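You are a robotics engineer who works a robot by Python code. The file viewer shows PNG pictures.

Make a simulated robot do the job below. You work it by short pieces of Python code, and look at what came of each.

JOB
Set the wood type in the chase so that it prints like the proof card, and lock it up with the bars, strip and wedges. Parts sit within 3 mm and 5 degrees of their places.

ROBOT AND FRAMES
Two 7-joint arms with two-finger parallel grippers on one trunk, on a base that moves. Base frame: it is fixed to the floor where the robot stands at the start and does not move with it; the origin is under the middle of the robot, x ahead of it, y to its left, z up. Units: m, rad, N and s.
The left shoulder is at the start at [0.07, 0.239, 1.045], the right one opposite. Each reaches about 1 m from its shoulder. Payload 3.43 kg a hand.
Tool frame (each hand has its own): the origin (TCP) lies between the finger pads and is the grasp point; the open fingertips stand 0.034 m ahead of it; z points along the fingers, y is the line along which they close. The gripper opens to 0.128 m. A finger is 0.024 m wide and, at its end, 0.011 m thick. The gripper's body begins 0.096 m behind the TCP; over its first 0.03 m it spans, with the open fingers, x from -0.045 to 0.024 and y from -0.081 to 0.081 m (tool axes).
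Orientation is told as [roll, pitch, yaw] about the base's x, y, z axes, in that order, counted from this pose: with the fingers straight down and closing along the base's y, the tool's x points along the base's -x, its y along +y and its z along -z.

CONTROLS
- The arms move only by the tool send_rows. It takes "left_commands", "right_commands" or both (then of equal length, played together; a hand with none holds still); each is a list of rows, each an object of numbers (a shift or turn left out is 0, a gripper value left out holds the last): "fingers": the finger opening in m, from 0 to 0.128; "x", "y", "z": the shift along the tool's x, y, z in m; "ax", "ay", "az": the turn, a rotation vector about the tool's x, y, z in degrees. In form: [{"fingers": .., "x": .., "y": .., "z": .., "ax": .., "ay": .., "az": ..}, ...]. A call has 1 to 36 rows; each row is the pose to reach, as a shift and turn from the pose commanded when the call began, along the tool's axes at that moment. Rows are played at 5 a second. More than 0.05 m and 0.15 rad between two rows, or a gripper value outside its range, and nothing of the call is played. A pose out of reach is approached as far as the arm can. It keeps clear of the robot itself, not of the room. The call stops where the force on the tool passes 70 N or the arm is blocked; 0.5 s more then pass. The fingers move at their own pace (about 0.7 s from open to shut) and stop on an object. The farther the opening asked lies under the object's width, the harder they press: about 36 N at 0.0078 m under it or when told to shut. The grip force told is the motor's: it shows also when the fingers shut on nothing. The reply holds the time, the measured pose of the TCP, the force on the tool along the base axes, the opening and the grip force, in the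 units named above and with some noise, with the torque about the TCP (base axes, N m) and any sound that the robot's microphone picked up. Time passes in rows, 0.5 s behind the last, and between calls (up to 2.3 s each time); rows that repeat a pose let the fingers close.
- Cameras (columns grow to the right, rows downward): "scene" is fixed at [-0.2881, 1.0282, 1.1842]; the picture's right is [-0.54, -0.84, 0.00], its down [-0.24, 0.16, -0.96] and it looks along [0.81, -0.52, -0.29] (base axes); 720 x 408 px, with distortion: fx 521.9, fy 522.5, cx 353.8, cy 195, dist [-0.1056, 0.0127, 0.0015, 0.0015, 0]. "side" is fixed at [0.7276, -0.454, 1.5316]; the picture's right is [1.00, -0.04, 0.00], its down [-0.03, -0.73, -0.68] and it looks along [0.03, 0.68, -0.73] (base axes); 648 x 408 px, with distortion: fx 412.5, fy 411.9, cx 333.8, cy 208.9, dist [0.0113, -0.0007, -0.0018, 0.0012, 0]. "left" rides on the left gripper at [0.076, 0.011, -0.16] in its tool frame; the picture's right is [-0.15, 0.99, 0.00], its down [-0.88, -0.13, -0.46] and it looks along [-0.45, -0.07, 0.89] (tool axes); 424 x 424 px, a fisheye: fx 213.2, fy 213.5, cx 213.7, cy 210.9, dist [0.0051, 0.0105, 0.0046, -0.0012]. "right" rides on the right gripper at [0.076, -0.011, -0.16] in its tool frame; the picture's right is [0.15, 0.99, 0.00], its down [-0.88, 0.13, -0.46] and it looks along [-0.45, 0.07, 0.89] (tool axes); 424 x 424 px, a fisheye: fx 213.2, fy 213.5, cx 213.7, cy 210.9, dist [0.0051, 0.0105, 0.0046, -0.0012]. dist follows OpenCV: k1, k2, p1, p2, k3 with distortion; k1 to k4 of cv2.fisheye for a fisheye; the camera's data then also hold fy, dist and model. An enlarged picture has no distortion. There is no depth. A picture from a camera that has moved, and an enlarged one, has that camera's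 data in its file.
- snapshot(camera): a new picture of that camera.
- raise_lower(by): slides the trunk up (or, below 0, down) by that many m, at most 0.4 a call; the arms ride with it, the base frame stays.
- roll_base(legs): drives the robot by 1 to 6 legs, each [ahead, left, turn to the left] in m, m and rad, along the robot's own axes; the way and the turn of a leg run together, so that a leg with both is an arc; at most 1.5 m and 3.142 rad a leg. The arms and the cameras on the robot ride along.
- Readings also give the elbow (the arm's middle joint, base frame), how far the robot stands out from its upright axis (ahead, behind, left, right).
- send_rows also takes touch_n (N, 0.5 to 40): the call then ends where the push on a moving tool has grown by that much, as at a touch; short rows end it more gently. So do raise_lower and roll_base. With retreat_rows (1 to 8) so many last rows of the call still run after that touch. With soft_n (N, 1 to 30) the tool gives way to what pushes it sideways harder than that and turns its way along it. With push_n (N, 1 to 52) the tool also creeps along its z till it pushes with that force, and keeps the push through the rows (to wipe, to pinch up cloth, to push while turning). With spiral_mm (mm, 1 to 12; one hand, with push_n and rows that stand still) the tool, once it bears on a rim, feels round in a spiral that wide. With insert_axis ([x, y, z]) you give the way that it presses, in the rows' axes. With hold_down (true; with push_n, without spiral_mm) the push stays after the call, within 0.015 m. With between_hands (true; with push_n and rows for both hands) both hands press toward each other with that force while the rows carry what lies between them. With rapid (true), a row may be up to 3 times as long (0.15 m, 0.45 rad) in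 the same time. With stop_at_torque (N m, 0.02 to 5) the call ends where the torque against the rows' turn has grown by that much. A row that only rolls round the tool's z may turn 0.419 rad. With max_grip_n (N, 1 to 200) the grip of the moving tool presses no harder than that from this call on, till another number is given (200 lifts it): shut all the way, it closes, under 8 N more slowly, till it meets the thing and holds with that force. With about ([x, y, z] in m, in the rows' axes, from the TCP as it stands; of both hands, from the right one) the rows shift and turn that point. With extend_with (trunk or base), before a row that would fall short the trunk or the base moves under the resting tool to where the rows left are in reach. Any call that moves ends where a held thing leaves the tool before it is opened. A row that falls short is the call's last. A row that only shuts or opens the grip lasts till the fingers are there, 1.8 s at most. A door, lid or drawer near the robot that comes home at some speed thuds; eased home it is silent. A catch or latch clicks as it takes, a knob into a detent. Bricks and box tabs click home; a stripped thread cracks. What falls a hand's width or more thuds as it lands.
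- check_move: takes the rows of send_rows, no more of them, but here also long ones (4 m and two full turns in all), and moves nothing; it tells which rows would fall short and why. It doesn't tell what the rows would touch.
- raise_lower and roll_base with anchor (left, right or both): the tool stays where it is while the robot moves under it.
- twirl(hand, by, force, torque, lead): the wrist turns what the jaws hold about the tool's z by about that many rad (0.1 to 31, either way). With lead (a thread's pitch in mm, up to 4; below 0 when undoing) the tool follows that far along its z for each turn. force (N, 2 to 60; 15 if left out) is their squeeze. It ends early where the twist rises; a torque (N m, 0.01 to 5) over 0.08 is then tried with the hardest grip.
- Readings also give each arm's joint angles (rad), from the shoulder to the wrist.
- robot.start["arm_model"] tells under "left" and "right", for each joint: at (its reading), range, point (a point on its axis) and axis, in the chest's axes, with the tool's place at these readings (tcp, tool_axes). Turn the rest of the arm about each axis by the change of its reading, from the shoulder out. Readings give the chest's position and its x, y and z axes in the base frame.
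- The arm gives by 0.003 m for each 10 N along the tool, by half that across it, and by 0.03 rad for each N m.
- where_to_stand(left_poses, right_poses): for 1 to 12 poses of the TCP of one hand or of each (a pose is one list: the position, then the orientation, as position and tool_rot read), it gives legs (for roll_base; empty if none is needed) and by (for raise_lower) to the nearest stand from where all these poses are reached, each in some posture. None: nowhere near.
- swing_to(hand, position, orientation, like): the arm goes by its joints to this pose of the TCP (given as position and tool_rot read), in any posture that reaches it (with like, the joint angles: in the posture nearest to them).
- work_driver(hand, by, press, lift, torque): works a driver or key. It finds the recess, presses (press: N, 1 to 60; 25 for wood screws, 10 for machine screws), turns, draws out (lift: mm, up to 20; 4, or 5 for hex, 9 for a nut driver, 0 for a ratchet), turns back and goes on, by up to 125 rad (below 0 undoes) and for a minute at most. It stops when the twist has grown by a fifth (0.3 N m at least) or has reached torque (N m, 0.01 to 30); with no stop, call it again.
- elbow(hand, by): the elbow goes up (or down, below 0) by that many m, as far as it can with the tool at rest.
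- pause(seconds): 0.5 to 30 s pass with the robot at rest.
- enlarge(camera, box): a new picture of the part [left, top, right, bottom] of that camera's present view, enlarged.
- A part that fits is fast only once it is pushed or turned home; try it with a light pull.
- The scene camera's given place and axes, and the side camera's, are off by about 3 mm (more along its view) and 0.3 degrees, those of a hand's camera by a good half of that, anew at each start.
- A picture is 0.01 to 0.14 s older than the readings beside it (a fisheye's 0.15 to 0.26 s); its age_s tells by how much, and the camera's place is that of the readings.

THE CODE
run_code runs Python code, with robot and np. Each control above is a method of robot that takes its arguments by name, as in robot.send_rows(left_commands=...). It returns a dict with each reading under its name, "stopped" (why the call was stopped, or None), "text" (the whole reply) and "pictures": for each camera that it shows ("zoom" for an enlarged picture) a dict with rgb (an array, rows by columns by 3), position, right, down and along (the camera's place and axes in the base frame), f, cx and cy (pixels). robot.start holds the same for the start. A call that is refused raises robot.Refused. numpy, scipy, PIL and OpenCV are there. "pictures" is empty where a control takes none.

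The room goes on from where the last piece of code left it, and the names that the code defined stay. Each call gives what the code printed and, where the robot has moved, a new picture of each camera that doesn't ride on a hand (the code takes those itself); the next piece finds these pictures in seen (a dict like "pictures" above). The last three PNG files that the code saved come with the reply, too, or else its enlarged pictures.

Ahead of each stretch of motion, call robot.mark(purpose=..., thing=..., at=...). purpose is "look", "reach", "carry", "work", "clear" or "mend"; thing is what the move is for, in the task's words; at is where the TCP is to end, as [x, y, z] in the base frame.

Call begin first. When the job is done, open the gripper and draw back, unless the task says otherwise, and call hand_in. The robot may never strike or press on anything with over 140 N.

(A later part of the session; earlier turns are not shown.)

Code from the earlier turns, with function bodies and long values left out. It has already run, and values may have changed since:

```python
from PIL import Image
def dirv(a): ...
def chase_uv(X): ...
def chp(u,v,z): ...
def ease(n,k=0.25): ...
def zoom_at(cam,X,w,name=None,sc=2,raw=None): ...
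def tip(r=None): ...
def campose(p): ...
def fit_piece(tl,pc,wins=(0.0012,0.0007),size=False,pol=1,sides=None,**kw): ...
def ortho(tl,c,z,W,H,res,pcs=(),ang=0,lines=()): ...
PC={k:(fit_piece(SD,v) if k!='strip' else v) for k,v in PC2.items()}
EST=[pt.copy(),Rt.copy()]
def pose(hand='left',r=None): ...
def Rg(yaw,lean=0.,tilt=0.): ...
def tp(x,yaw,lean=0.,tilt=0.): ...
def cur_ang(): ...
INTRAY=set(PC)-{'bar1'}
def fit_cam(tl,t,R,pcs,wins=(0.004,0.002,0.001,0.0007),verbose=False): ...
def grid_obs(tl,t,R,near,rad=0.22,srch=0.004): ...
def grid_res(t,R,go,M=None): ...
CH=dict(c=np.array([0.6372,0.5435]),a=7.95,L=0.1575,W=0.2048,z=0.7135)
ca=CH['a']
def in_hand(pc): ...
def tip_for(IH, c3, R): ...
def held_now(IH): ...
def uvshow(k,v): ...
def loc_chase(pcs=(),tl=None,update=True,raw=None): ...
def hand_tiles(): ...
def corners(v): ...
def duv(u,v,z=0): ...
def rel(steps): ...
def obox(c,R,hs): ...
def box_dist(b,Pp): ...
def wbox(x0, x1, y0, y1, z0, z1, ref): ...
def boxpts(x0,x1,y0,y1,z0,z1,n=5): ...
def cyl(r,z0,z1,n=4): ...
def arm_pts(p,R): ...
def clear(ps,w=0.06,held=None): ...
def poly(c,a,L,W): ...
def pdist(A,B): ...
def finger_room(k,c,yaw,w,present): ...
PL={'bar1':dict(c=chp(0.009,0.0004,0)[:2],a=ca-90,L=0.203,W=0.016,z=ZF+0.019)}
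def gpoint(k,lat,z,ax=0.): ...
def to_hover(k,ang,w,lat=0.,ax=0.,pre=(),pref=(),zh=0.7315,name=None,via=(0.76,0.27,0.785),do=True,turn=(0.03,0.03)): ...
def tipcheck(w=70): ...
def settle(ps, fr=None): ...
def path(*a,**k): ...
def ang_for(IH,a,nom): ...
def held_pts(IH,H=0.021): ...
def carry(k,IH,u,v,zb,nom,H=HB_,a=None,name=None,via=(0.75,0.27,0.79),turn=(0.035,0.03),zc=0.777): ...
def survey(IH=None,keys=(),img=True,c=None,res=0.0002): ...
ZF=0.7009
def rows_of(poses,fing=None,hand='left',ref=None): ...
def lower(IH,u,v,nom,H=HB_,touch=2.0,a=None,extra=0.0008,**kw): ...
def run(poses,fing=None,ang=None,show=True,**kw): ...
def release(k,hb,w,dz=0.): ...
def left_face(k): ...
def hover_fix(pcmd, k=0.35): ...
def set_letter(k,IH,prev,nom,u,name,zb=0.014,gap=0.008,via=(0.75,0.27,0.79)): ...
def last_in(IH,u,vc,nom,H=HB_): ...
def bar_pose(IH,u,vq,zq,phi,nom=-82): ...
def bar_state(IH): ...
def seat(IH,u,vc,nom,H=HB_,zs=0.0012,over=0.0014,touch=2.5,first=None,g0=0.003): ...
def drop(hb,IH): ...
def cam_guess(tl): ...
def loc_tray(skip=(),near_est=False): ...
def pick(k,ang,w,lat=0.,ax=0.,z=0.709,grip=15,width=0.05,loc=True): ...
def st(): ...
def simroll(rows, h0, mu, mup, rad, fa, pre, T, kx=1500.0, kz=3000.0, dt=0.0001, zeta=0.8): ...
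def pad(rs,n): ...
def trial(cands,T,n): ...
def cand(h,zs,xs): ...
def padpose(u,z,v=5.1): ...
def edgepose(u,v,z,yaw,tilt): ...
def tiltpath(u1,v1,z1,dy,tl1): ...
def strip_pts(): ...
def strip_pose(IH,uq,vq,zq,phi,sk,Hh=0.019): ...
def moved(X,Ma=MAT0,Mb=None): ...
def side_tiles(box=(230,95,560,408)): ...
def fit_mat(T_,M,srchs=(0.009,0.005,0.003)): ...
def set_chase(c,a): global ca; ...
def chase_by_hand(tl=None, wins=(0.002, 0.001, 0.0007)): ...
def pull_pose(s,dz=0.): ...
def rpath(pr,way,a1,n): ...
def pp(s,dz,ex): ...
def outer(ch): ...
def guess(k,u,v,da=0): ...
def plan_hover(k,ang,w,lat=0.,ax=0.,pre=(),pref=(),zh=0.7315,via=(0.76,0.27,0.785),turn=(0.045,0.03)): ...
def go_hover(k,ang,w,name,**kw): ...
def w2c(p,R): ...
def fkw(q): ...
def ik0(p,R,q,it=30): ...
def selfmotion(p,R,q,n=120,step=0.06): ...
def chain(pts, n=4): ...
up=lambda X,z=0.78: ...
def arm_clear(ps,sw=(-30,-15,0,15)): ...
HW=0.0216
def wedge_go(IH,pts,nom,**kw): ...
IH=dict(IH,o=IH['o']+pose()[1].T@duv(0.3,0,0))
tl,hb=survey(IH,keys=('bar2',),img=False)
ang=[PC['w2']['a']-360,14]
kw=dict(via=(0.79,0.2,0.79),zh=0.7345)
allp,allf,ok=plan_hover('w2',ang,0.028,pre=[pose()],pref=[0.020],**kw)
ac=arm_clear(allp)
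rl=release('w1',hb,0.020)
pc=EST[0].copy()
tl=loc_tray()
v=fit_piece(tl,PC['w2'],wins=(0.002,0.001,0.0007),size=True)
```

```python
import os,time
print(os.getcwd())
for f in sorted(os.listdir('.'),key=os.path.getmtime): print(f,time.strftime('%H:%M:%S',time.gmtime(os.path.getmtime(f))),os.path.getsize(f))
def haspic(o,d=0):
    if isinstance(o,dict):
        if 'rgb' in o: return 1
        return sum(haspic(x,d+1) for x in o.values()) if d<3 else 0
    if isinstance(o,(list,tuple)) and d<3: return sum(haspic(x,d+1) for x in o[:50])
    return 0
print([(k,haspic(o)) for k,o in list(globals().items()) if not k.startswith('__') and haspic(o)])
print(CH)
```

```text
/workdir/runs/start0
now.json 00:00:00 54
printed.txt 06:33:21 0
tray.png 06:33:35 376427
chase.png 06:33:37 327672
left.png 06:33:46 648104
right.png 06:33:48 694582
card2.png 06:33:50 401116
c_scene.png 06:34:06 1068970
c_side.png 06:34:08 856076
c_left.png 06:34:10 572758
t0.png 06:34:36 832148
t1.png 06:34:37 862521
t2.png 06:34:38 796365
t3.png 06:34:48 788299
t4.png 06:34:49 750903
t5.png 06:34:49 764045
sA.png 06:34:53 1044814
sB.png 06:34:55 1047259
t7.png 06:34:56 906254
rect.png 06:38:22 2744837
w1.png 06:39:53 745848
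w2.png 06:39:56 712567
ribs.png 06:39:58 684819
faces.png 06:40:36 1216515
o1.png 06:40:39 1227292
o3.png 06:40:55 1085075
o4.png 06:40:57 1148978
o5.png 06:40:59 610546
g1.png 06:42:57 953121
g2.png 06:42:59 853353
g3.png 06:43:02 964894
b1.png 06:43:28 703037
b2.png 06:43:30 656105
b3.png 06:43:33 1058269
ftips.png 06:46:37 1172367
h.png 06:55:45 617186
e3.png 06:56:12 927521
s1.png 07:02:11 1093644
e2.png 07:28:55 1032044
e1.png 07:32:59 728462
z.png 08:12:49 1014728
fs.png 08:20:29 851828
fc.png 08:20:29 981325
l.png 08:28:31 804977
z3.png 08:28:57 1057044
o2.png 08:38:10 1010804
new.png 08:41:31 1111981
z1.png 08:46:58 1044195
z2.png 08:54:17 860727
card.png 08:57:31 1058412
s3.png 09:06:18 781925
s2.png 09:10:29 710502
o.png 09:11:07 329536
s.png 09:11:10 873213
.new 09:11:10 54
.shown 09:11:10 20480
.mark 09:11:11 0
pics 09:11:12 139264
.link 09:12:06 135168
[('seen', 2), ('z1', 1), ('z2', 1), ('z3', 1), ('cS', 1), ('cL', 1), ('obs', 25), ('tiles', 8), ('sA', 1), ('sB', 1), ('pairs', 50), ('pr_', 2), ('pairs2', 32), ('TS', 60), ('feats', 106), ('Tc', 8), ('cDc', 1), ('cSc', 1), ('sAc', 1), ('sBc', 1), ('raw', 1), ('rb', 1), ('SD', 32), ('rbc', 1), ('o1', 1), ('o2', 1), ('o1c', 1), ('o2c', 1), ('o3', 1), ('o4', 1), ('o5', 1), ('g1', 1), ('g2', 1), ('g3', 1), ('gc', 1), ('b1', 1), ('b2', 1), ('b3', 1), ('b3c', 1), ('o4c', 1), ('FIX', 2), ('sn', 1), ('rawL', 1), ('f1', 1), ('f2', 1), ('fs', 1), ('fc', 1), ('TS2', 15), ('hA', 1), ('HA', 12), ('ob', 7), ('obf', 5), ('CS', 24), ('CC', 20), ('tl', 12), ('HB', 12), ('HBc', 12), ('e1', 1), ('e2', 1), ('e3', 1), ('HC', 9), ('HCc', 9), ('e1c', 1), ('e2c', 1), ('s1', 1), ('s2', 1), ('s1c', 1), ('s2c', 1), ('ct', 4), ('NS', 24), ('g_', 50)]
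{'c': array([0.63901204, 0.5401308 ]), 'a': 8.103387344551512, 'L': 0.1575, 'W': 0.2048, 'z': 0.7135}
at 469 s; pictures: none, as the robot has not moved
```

View /workdir/runs/start0/c_scene.png

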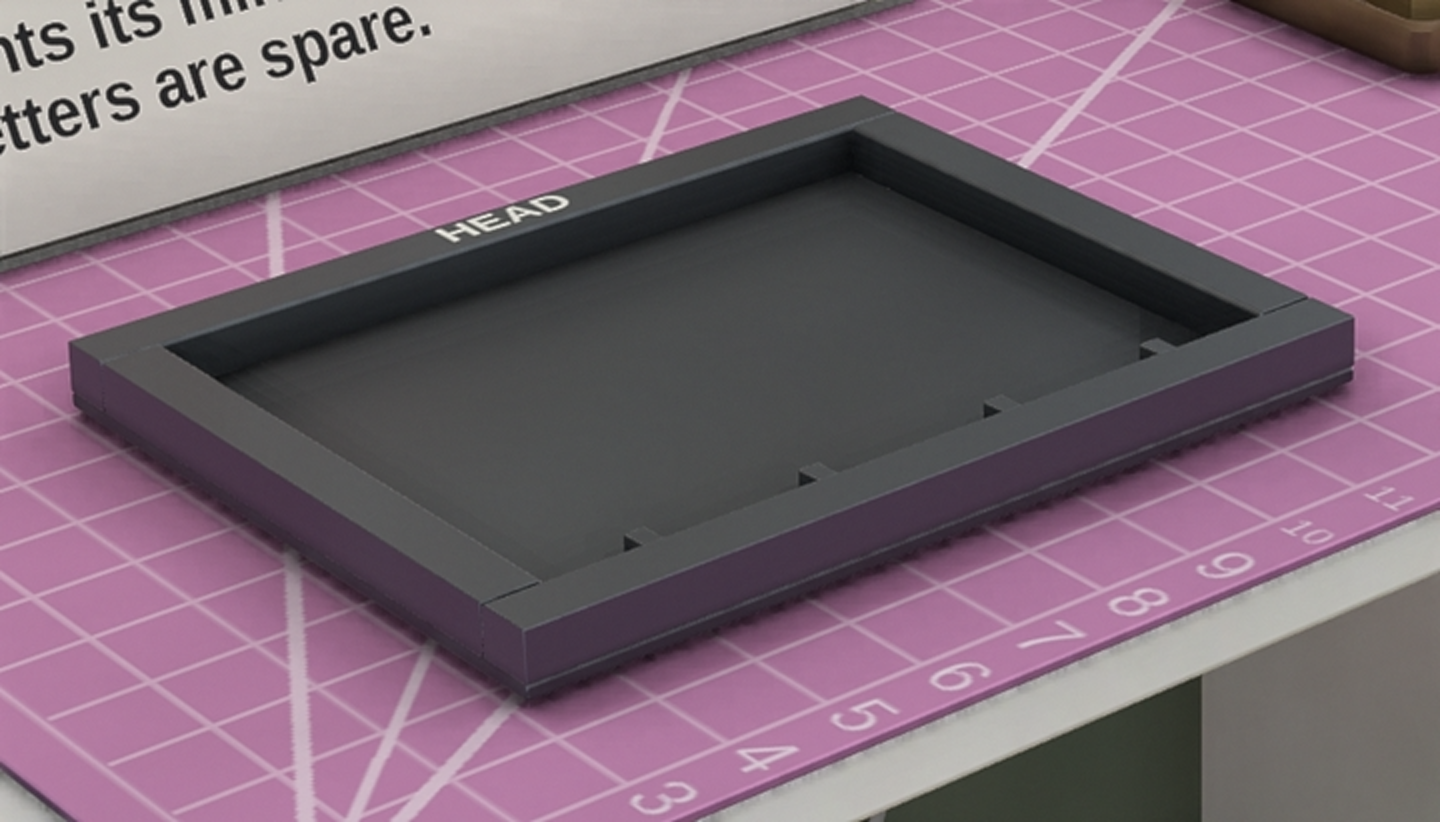

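View /workdir/runs/start0/ribs.png

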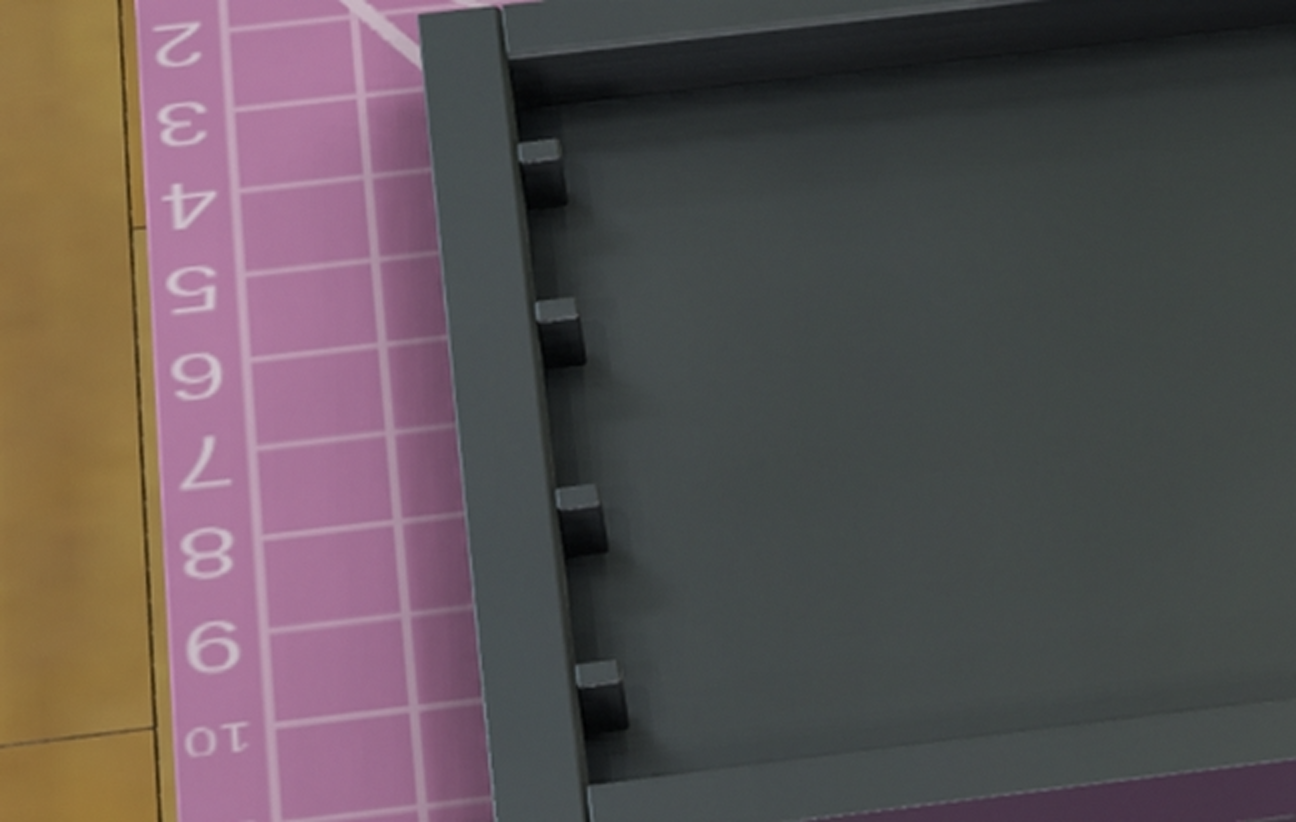

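View /workdir/runs/start0/c_side.png

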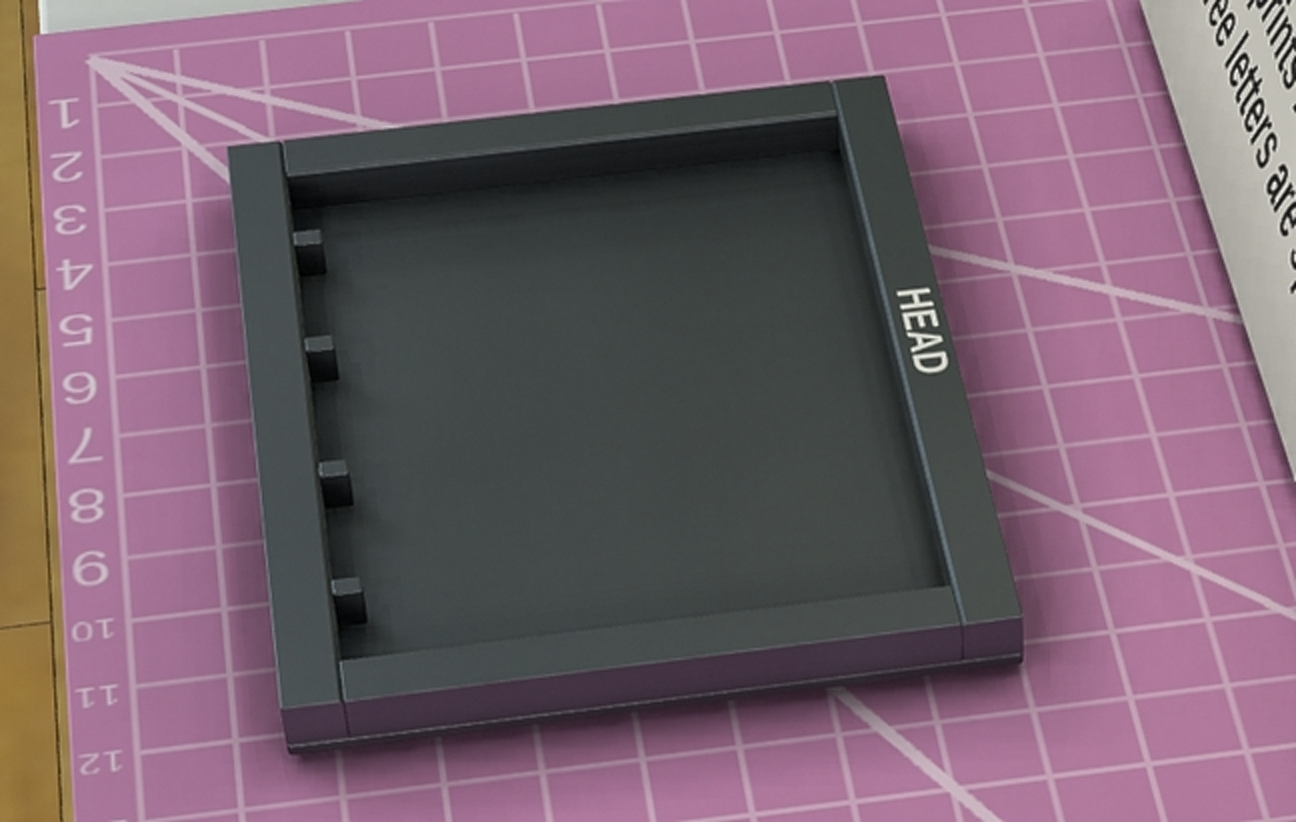

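```python
PC['w2']=dict(v,L=0.0398,W=0.014)
g=gpoint('w2',0,0.7162); t0=tip(); z=0.7162; n=max(3,int((t0[2]-z)/0.006))
pts=[np.r_[g[:2],t0[2]-0.002]]+[np.r_[g[:2],t0[2]-0.002+(z-t0[2]+0.002)*s] for s in ease(n)]
ps=[tp(q,*ang) for q in pts]
r=run(ps+[ps[-1]],ang=ang,touch_n=4); assert not r['stopped']
tl=loc_tray(near_est=True)
print('lateral',(tip()-g)@dirv(ang[0]+90),'along',(tip()-g)@dirv(ang[0]),'depth',0.7214-tip()[2])
dz=np.clip((0.7214-0.0052)-tip()[2],-0.003,0.002); p,R=pose(); q=(p+[0,0,dz]-dirv(ang[0]+90)*((tip()-g)@dirv(ang[0]+90)),R)
r=run([q,q],[None,0.0],max_grip_n=14)
if r['left_finger_force']<8: r=run([q],0.0,max_grip_n=14)
assert abs(r['left_grip_width']-0.0135)<0.002
INTRAY.discard('w2'); tl=loc_tray(near_est=True)
v=fit_piece(tl,PC['w2'],wins=(0.0015,0.0007)); IH=in_hand(v); print(v['c']-PC['w2']['c'],v['a']-PC['w2']['a'],v['n'],IH['o']*1000)
Image.fromarray(ortho(tl,PC['w2']['c'],0.7214,800,800,0.0001,[v],ang=PC['w2']['a'])).save('o.png')
```

```text
t470.6 stop=- F [0.9, -0.5, 0.0] w 0.0286 g 0.1 q [77, 49, -77, 77, -113, 94, -81] el [0.7  0.37 0.97]
loc 3 grid, 33/34 edge; vs guess [0.2 0.5 0.3] rot [-0.2   0.07 -0.03] tip err [1.  0.1 0.4]
lateral -0.0008853144892167942 along 0.0005242361264278379 depth 0.004801254454659842
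t473.2 stop=- F [-0.4, -0.4, -0.4] w 0.0133 g 10.5 q [77, 50, -77, 78, -113, 94, -81] el [0.7  0.38 0.97]
loc 3 grid, 22/22 edge; vs guess [-0.8  0.5  0.5] rot [-0.3  -0.01 -0.03] tip err [-1.   0.9  0.2]
[4.78112941e-05 9.22572511e-04] -2.41513895762958 [0, 1, 1, 2] [-1.16000712 -0.91045025 -4.84132403]
at 473 s; pictures: scene, side, o.png
```

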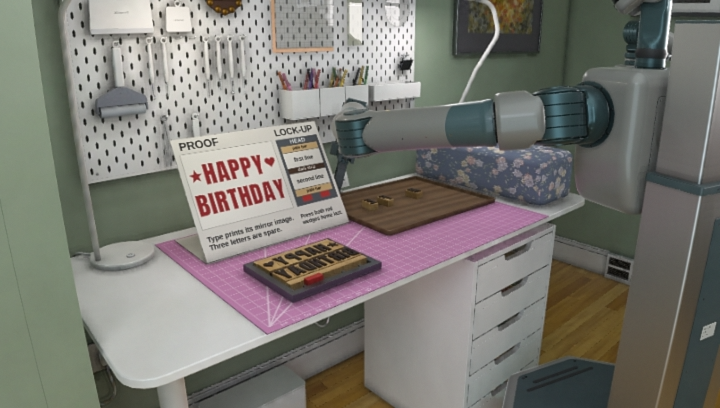

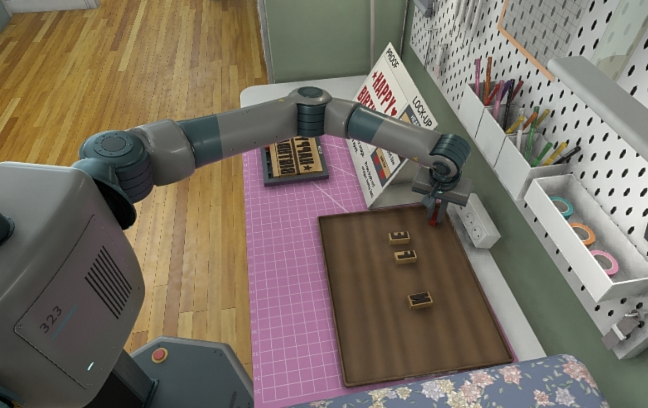

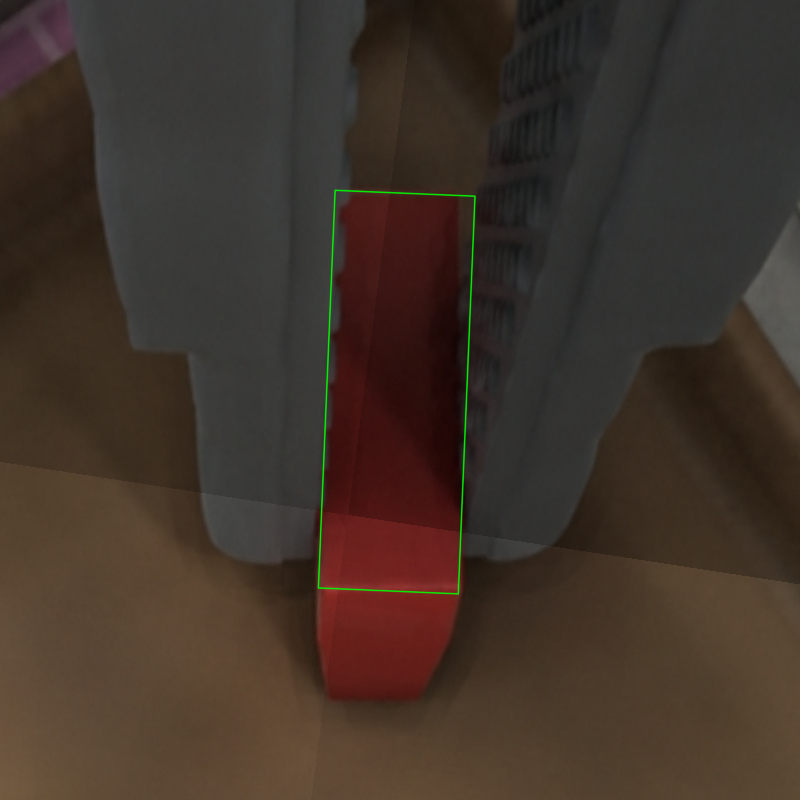

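```python
yv=pose()[1][:,1]; a_h=np.degrees(np.arctan2(yv[1],yv[0]))-90
v=dict(PC['w2'],a=a_h,c=PC['w2']['c']+dirv(PC['w2']['a'])[:2]*0.0011); IH=in_hand(v); IH['o'][1]=0; print(a_h,IH['o']*1000)
carry('w2',IH,0.1497,-0.0500,0.0235,[-262,14],H=HW,a=ca+90,name='red wedge',via=(0.79,0.22,0.79))
pc=EST[0].copy(); tl,hb=survey(IH,keys=('bar2',),img=False); hover_fix(pc)
Image.fromarray(ortho(tl,chp(0.145,-0.05,0)[:2],ZF+0.012,1200,700,0.0001,[],ang=ca)).point(lambda x:min(255,int(255*(x/190)**0.8))).save('o.png')
zoom_at('side',chp(0.15,0.05,0.715),51,'s2.png',2)
zoom_at('scene',chp(0.15,-0.02,0.72),90,'s.png',2)
```

```text
63.28475535000024 [-1.40637522  0.         -4.77820404]
w2 19 rows, clearance ({'card': (0.042, 0), 'cups': (0.016, 1), 'socket': (0.014, 0)}, np.float64(0.642))
t478.0 stop=- F [0.7, -0.1, -0.2] w 0.0132 g 13.9 q [72, 116, -85, 134, -104, 85, -52] el [0.28 0.54 1.08]
loc 71 pts med 0.14 camoff [-2.9 -1.1 -1.1] rot [-0.08 -0.03  0.11] tip err(u,v,z) [ 0.1 -0.2 -1.2] ang err [ 0.26 -0.24 -0.22] walls(head,foot,left,right) [None, (-0.15, 10), (0.13, 6), (0.68, 9)]
  bar2: u 135.5 v -0.2 ztop 19.0 ang -89.8 [3, 0, 26, 16] 0.08
  held pred: u 149.8 v -50.2 ztop 43.9 ang 89.8 None 0
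  held seen: u 149.4 v -50.2 ztop 43.9 ang 87.6 [1, 0, 1, 3] 0.01
at 478 s; pictures: scene, side, o.png, s2.png, s.png
```

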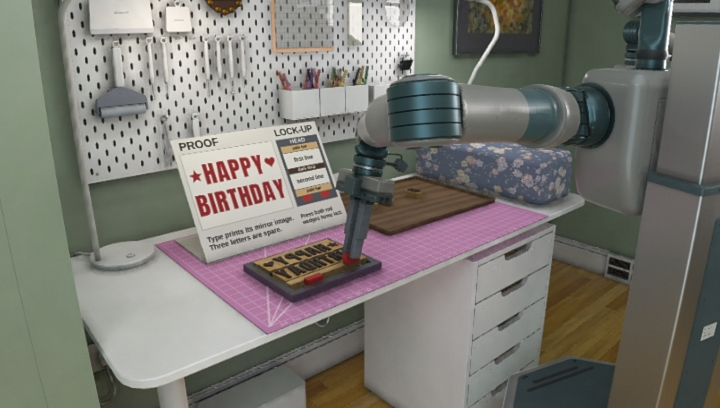

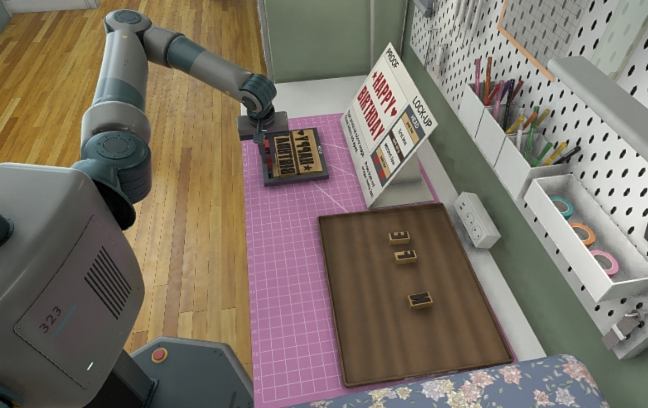

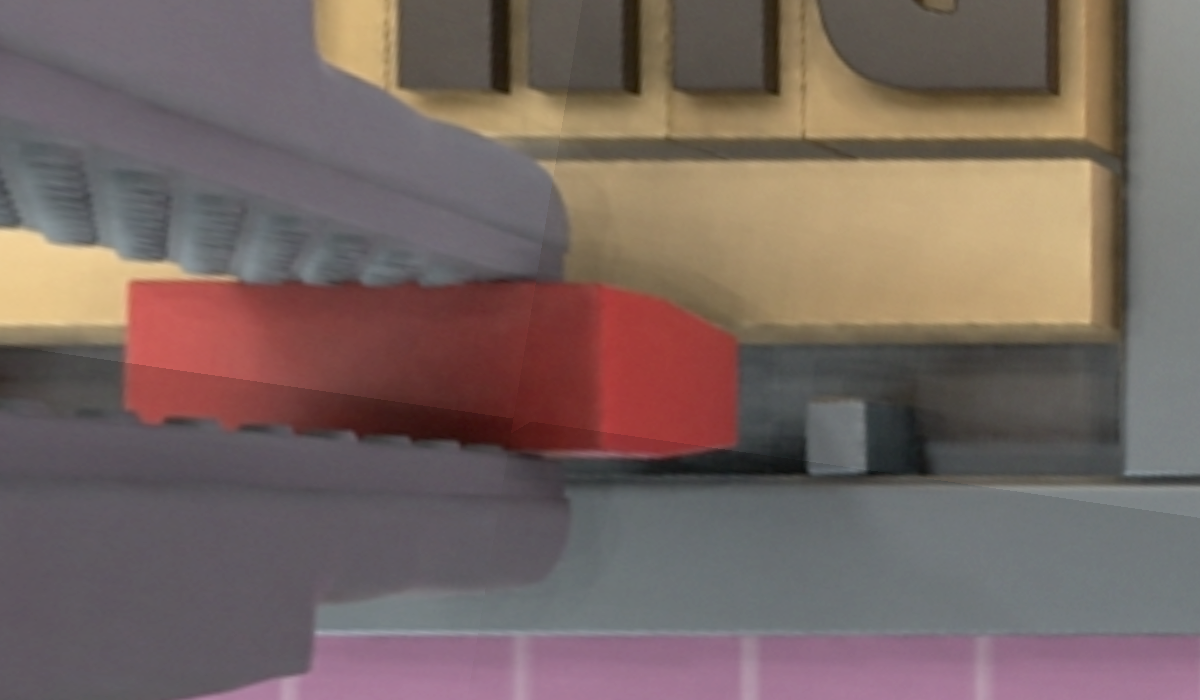

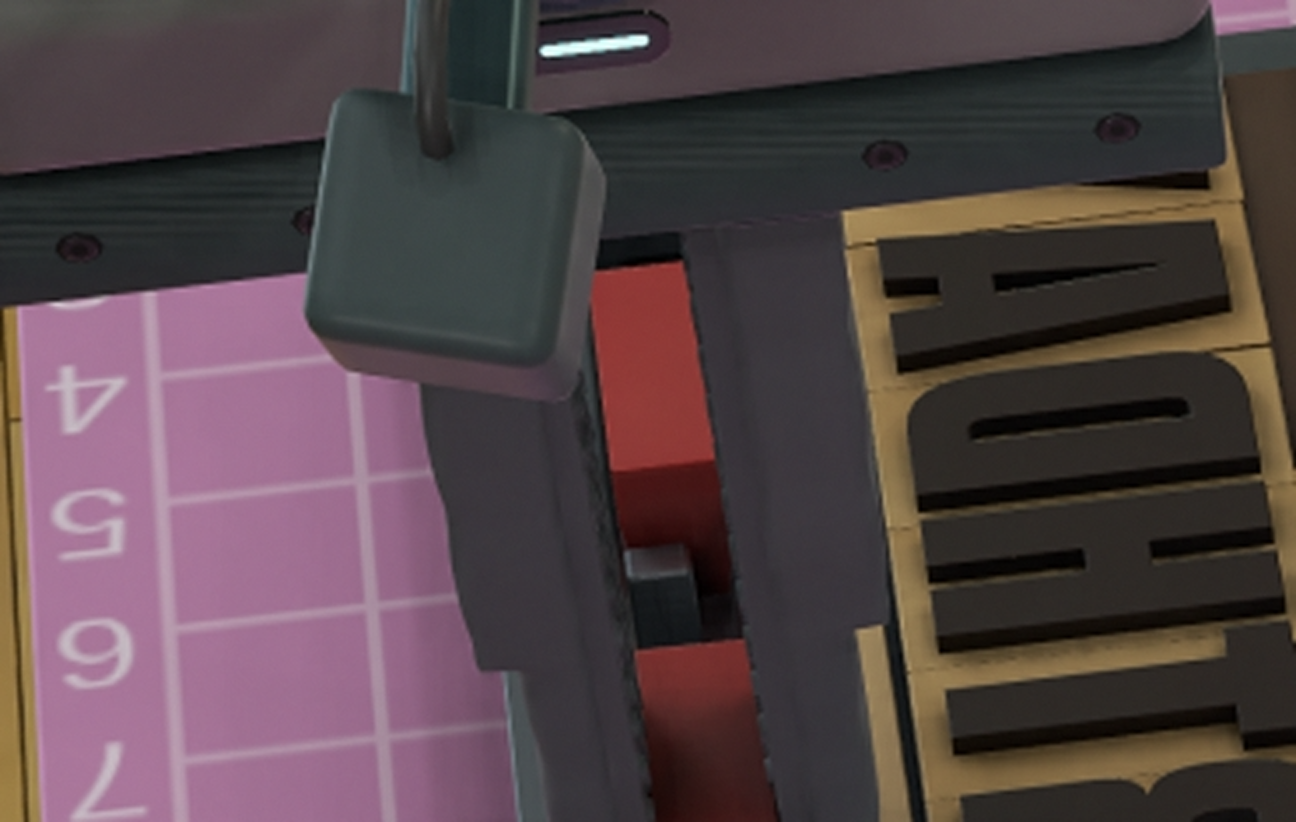

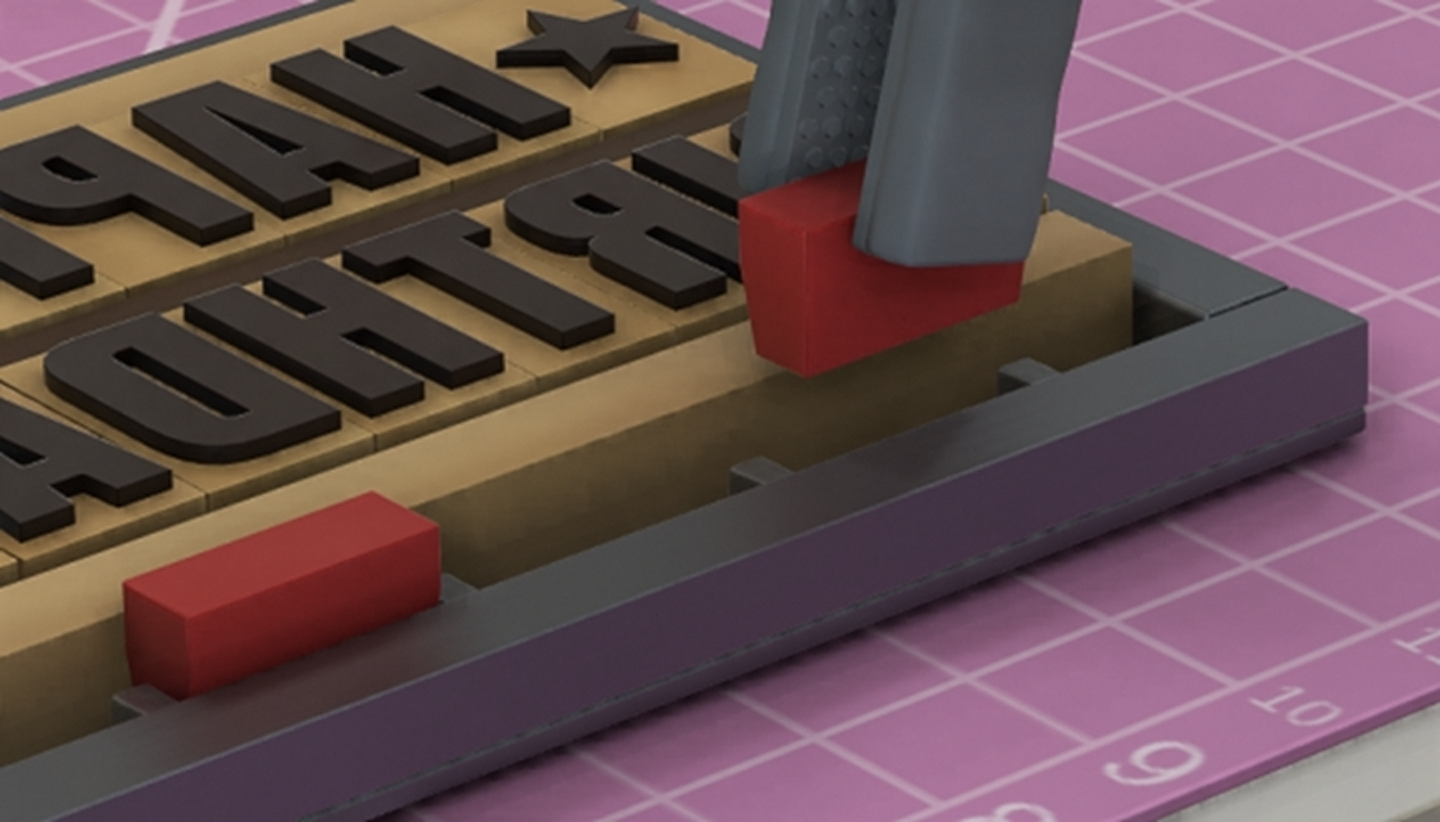

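```python
r=wedge_go(IH,[(149.9,-50.6,20),(150.0,-50.8,16.5),(150.0,-50.8,14.6)],[-262,14],touch_n=2.5)
tl,hb=survey(IH,keys=(),img=False); cp=campose(tl[0])[0]; print(chase_uv(cp),cp[2]-ZF)
Image.fromarray(ortho(tl,chp(0.149,-0.065,0)[:2],ZF+0.012,1000,600,0.00005,[],ang=ca)).point(lambda x:min(255,int(255*(x/190)**0.8))).save('o.png')
zoom_at('scene',chp(0.15,-0.05,0.715),45,'s.png',2)
zoom_at('side',chp(0.15,-0.06,0.715),41,'s2.png',2)
```

```text
t479.1 stop=- F [-0.3, -0.1, -0.6] w 0.0132 g 14.1 q [73, 115, -88, 133, -105, 84, -51] el [0.28 0.55 1.07]
loc 71 pts med 0.15 camoff [-3.1 -1.1 -0.4] rot [-0.05 -0.06  0.11] tip err(u,v,z) [-0.6  0.3  0. ] ang err [-0.17  0.18  0.26] walls(head,foot,left,right) [None, (0.06, 11), None, (0.65, 8)]
  held pred: u 149.4 v -50.5 ztop 36.2 ang 90.3 None 0
  held seen: u 148.9 v -50.7 ztop 36.2 ang 88.0 [1, 0, 1, 2] 0.02
[ 0.16174574 -0.17028941] 0.19800210437954802
at 479 s; pictures: scene, side, o.png, s.png, s2.png
```

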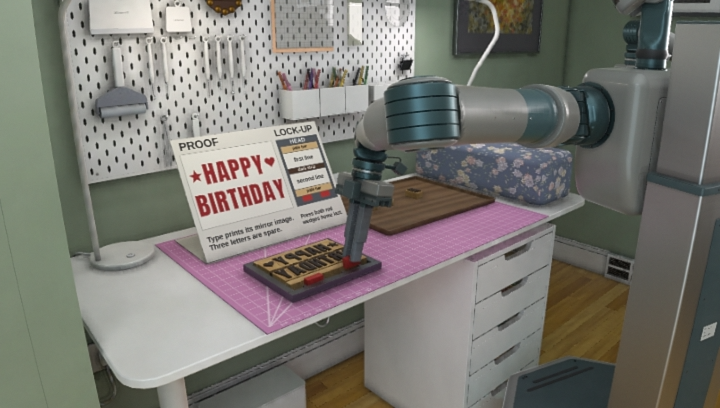

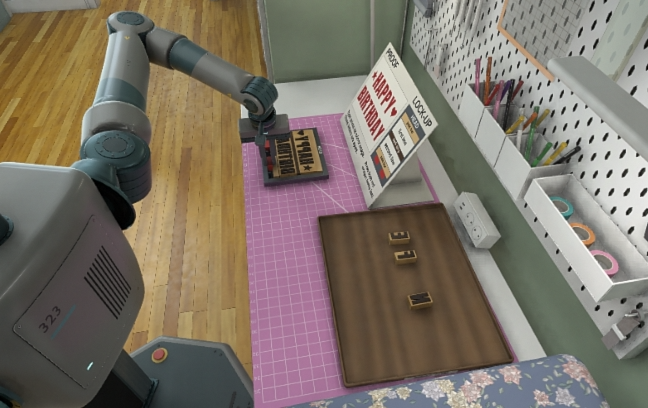

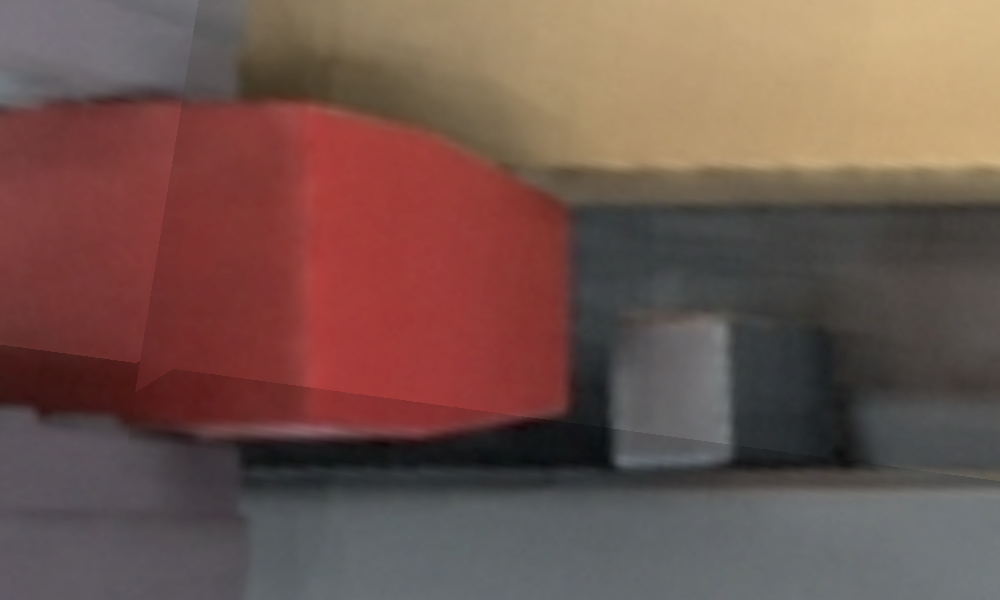

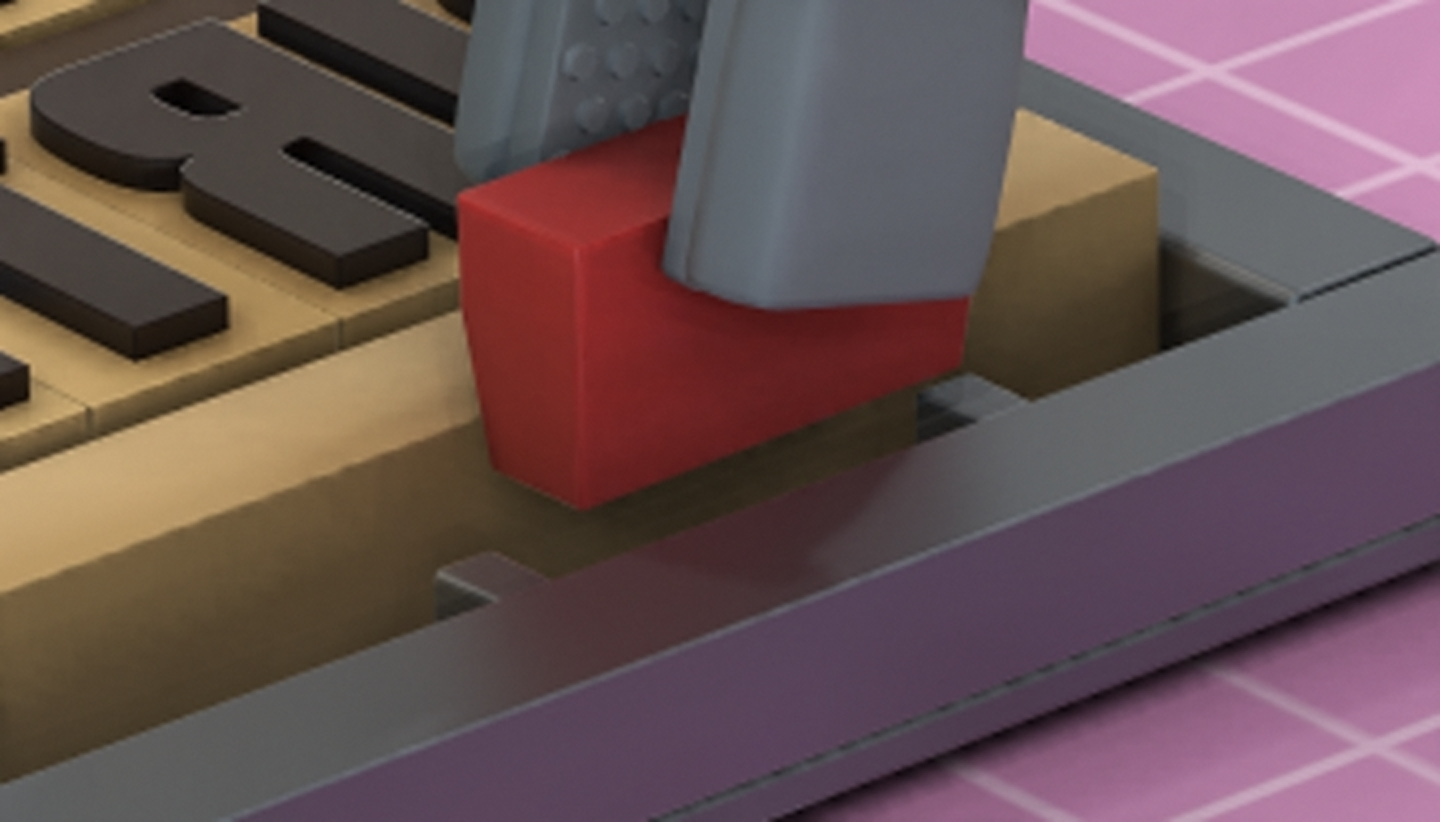

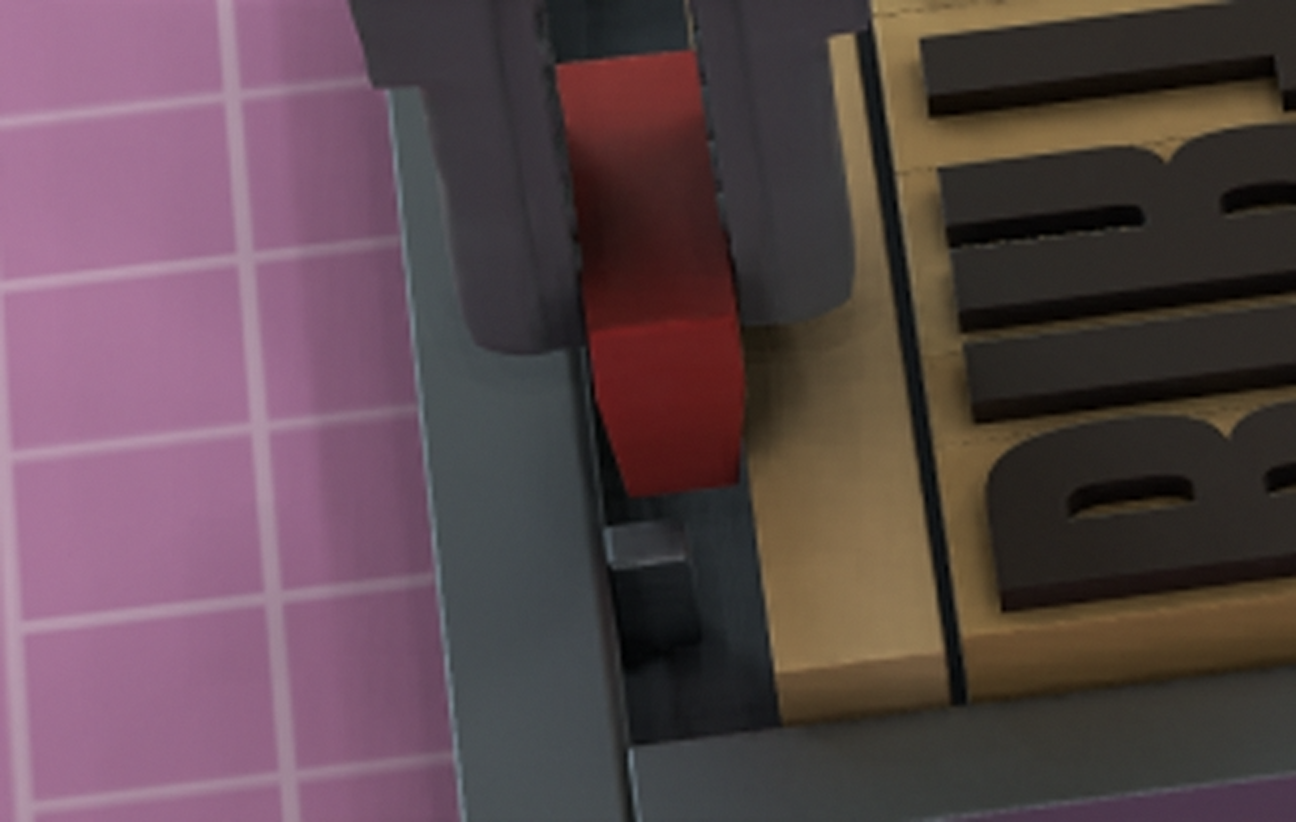

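```python
r=wedge_go(IH,[(149.6,-49.9,13.0),(149.6,-49.9,11.4),(149.5,-49.9,9.6),(149.3,-49.9,7.8),(149.1,-49.9,6.6)],[-262,14],touch_n=3)
tl,hb=survey(IH,keys=('bar2',),img=False); print('tips',(tip()[2]-ZF)*1000)
Image.fromarray(ortho(tl,chp(0.149,-0.065,0)[:2],ZF+0.012,1000,600,0.00005,[],ang=ca)).point(lambda x:min(255,int(255*(x/190)**0.8))).save('o.png')
zoom_at('scene',chp(0.15,0.0,0.715),100,'s.png',2)
zoom_at('side',chp(0.15,-0.06,0.715),41,'s2.png',2)
```

```text
t480.5 stop=- F [-0.4, -0.8, 1.2] w 0.0132 g 14.1 q [73, 115, -89, 133, -106, 83, -51] el [0.28 0.55 1.08]
loc 60 pts med 0.14 camoff [-3.2 -1.6 -1.1] rot [ 0.06 -0.03  0.07] tip err(u,v,z) [ 0.8  0.1 -0.4] ang err [-0.1   0.13  0.26] walls(head,foot,left,right) [None, (0.0, 10), None, (0.67, 8)]
  bar2: u 135.1 v -0.2 ztop 19.0 ang -89.7 [3, 0, 23, 17] 0.1
  held pred: u 149.9 v -49.8 ztop 27.8 ang 90.3 None 0
  held seen: u 149.5 v -49.8 ztop 27.8 ang 88.0 [2, 0, 1, 2] 0.05
tips 22.80146380035408
at 481 s; pictures: scene, side, o.png, s.png, s2.png
```

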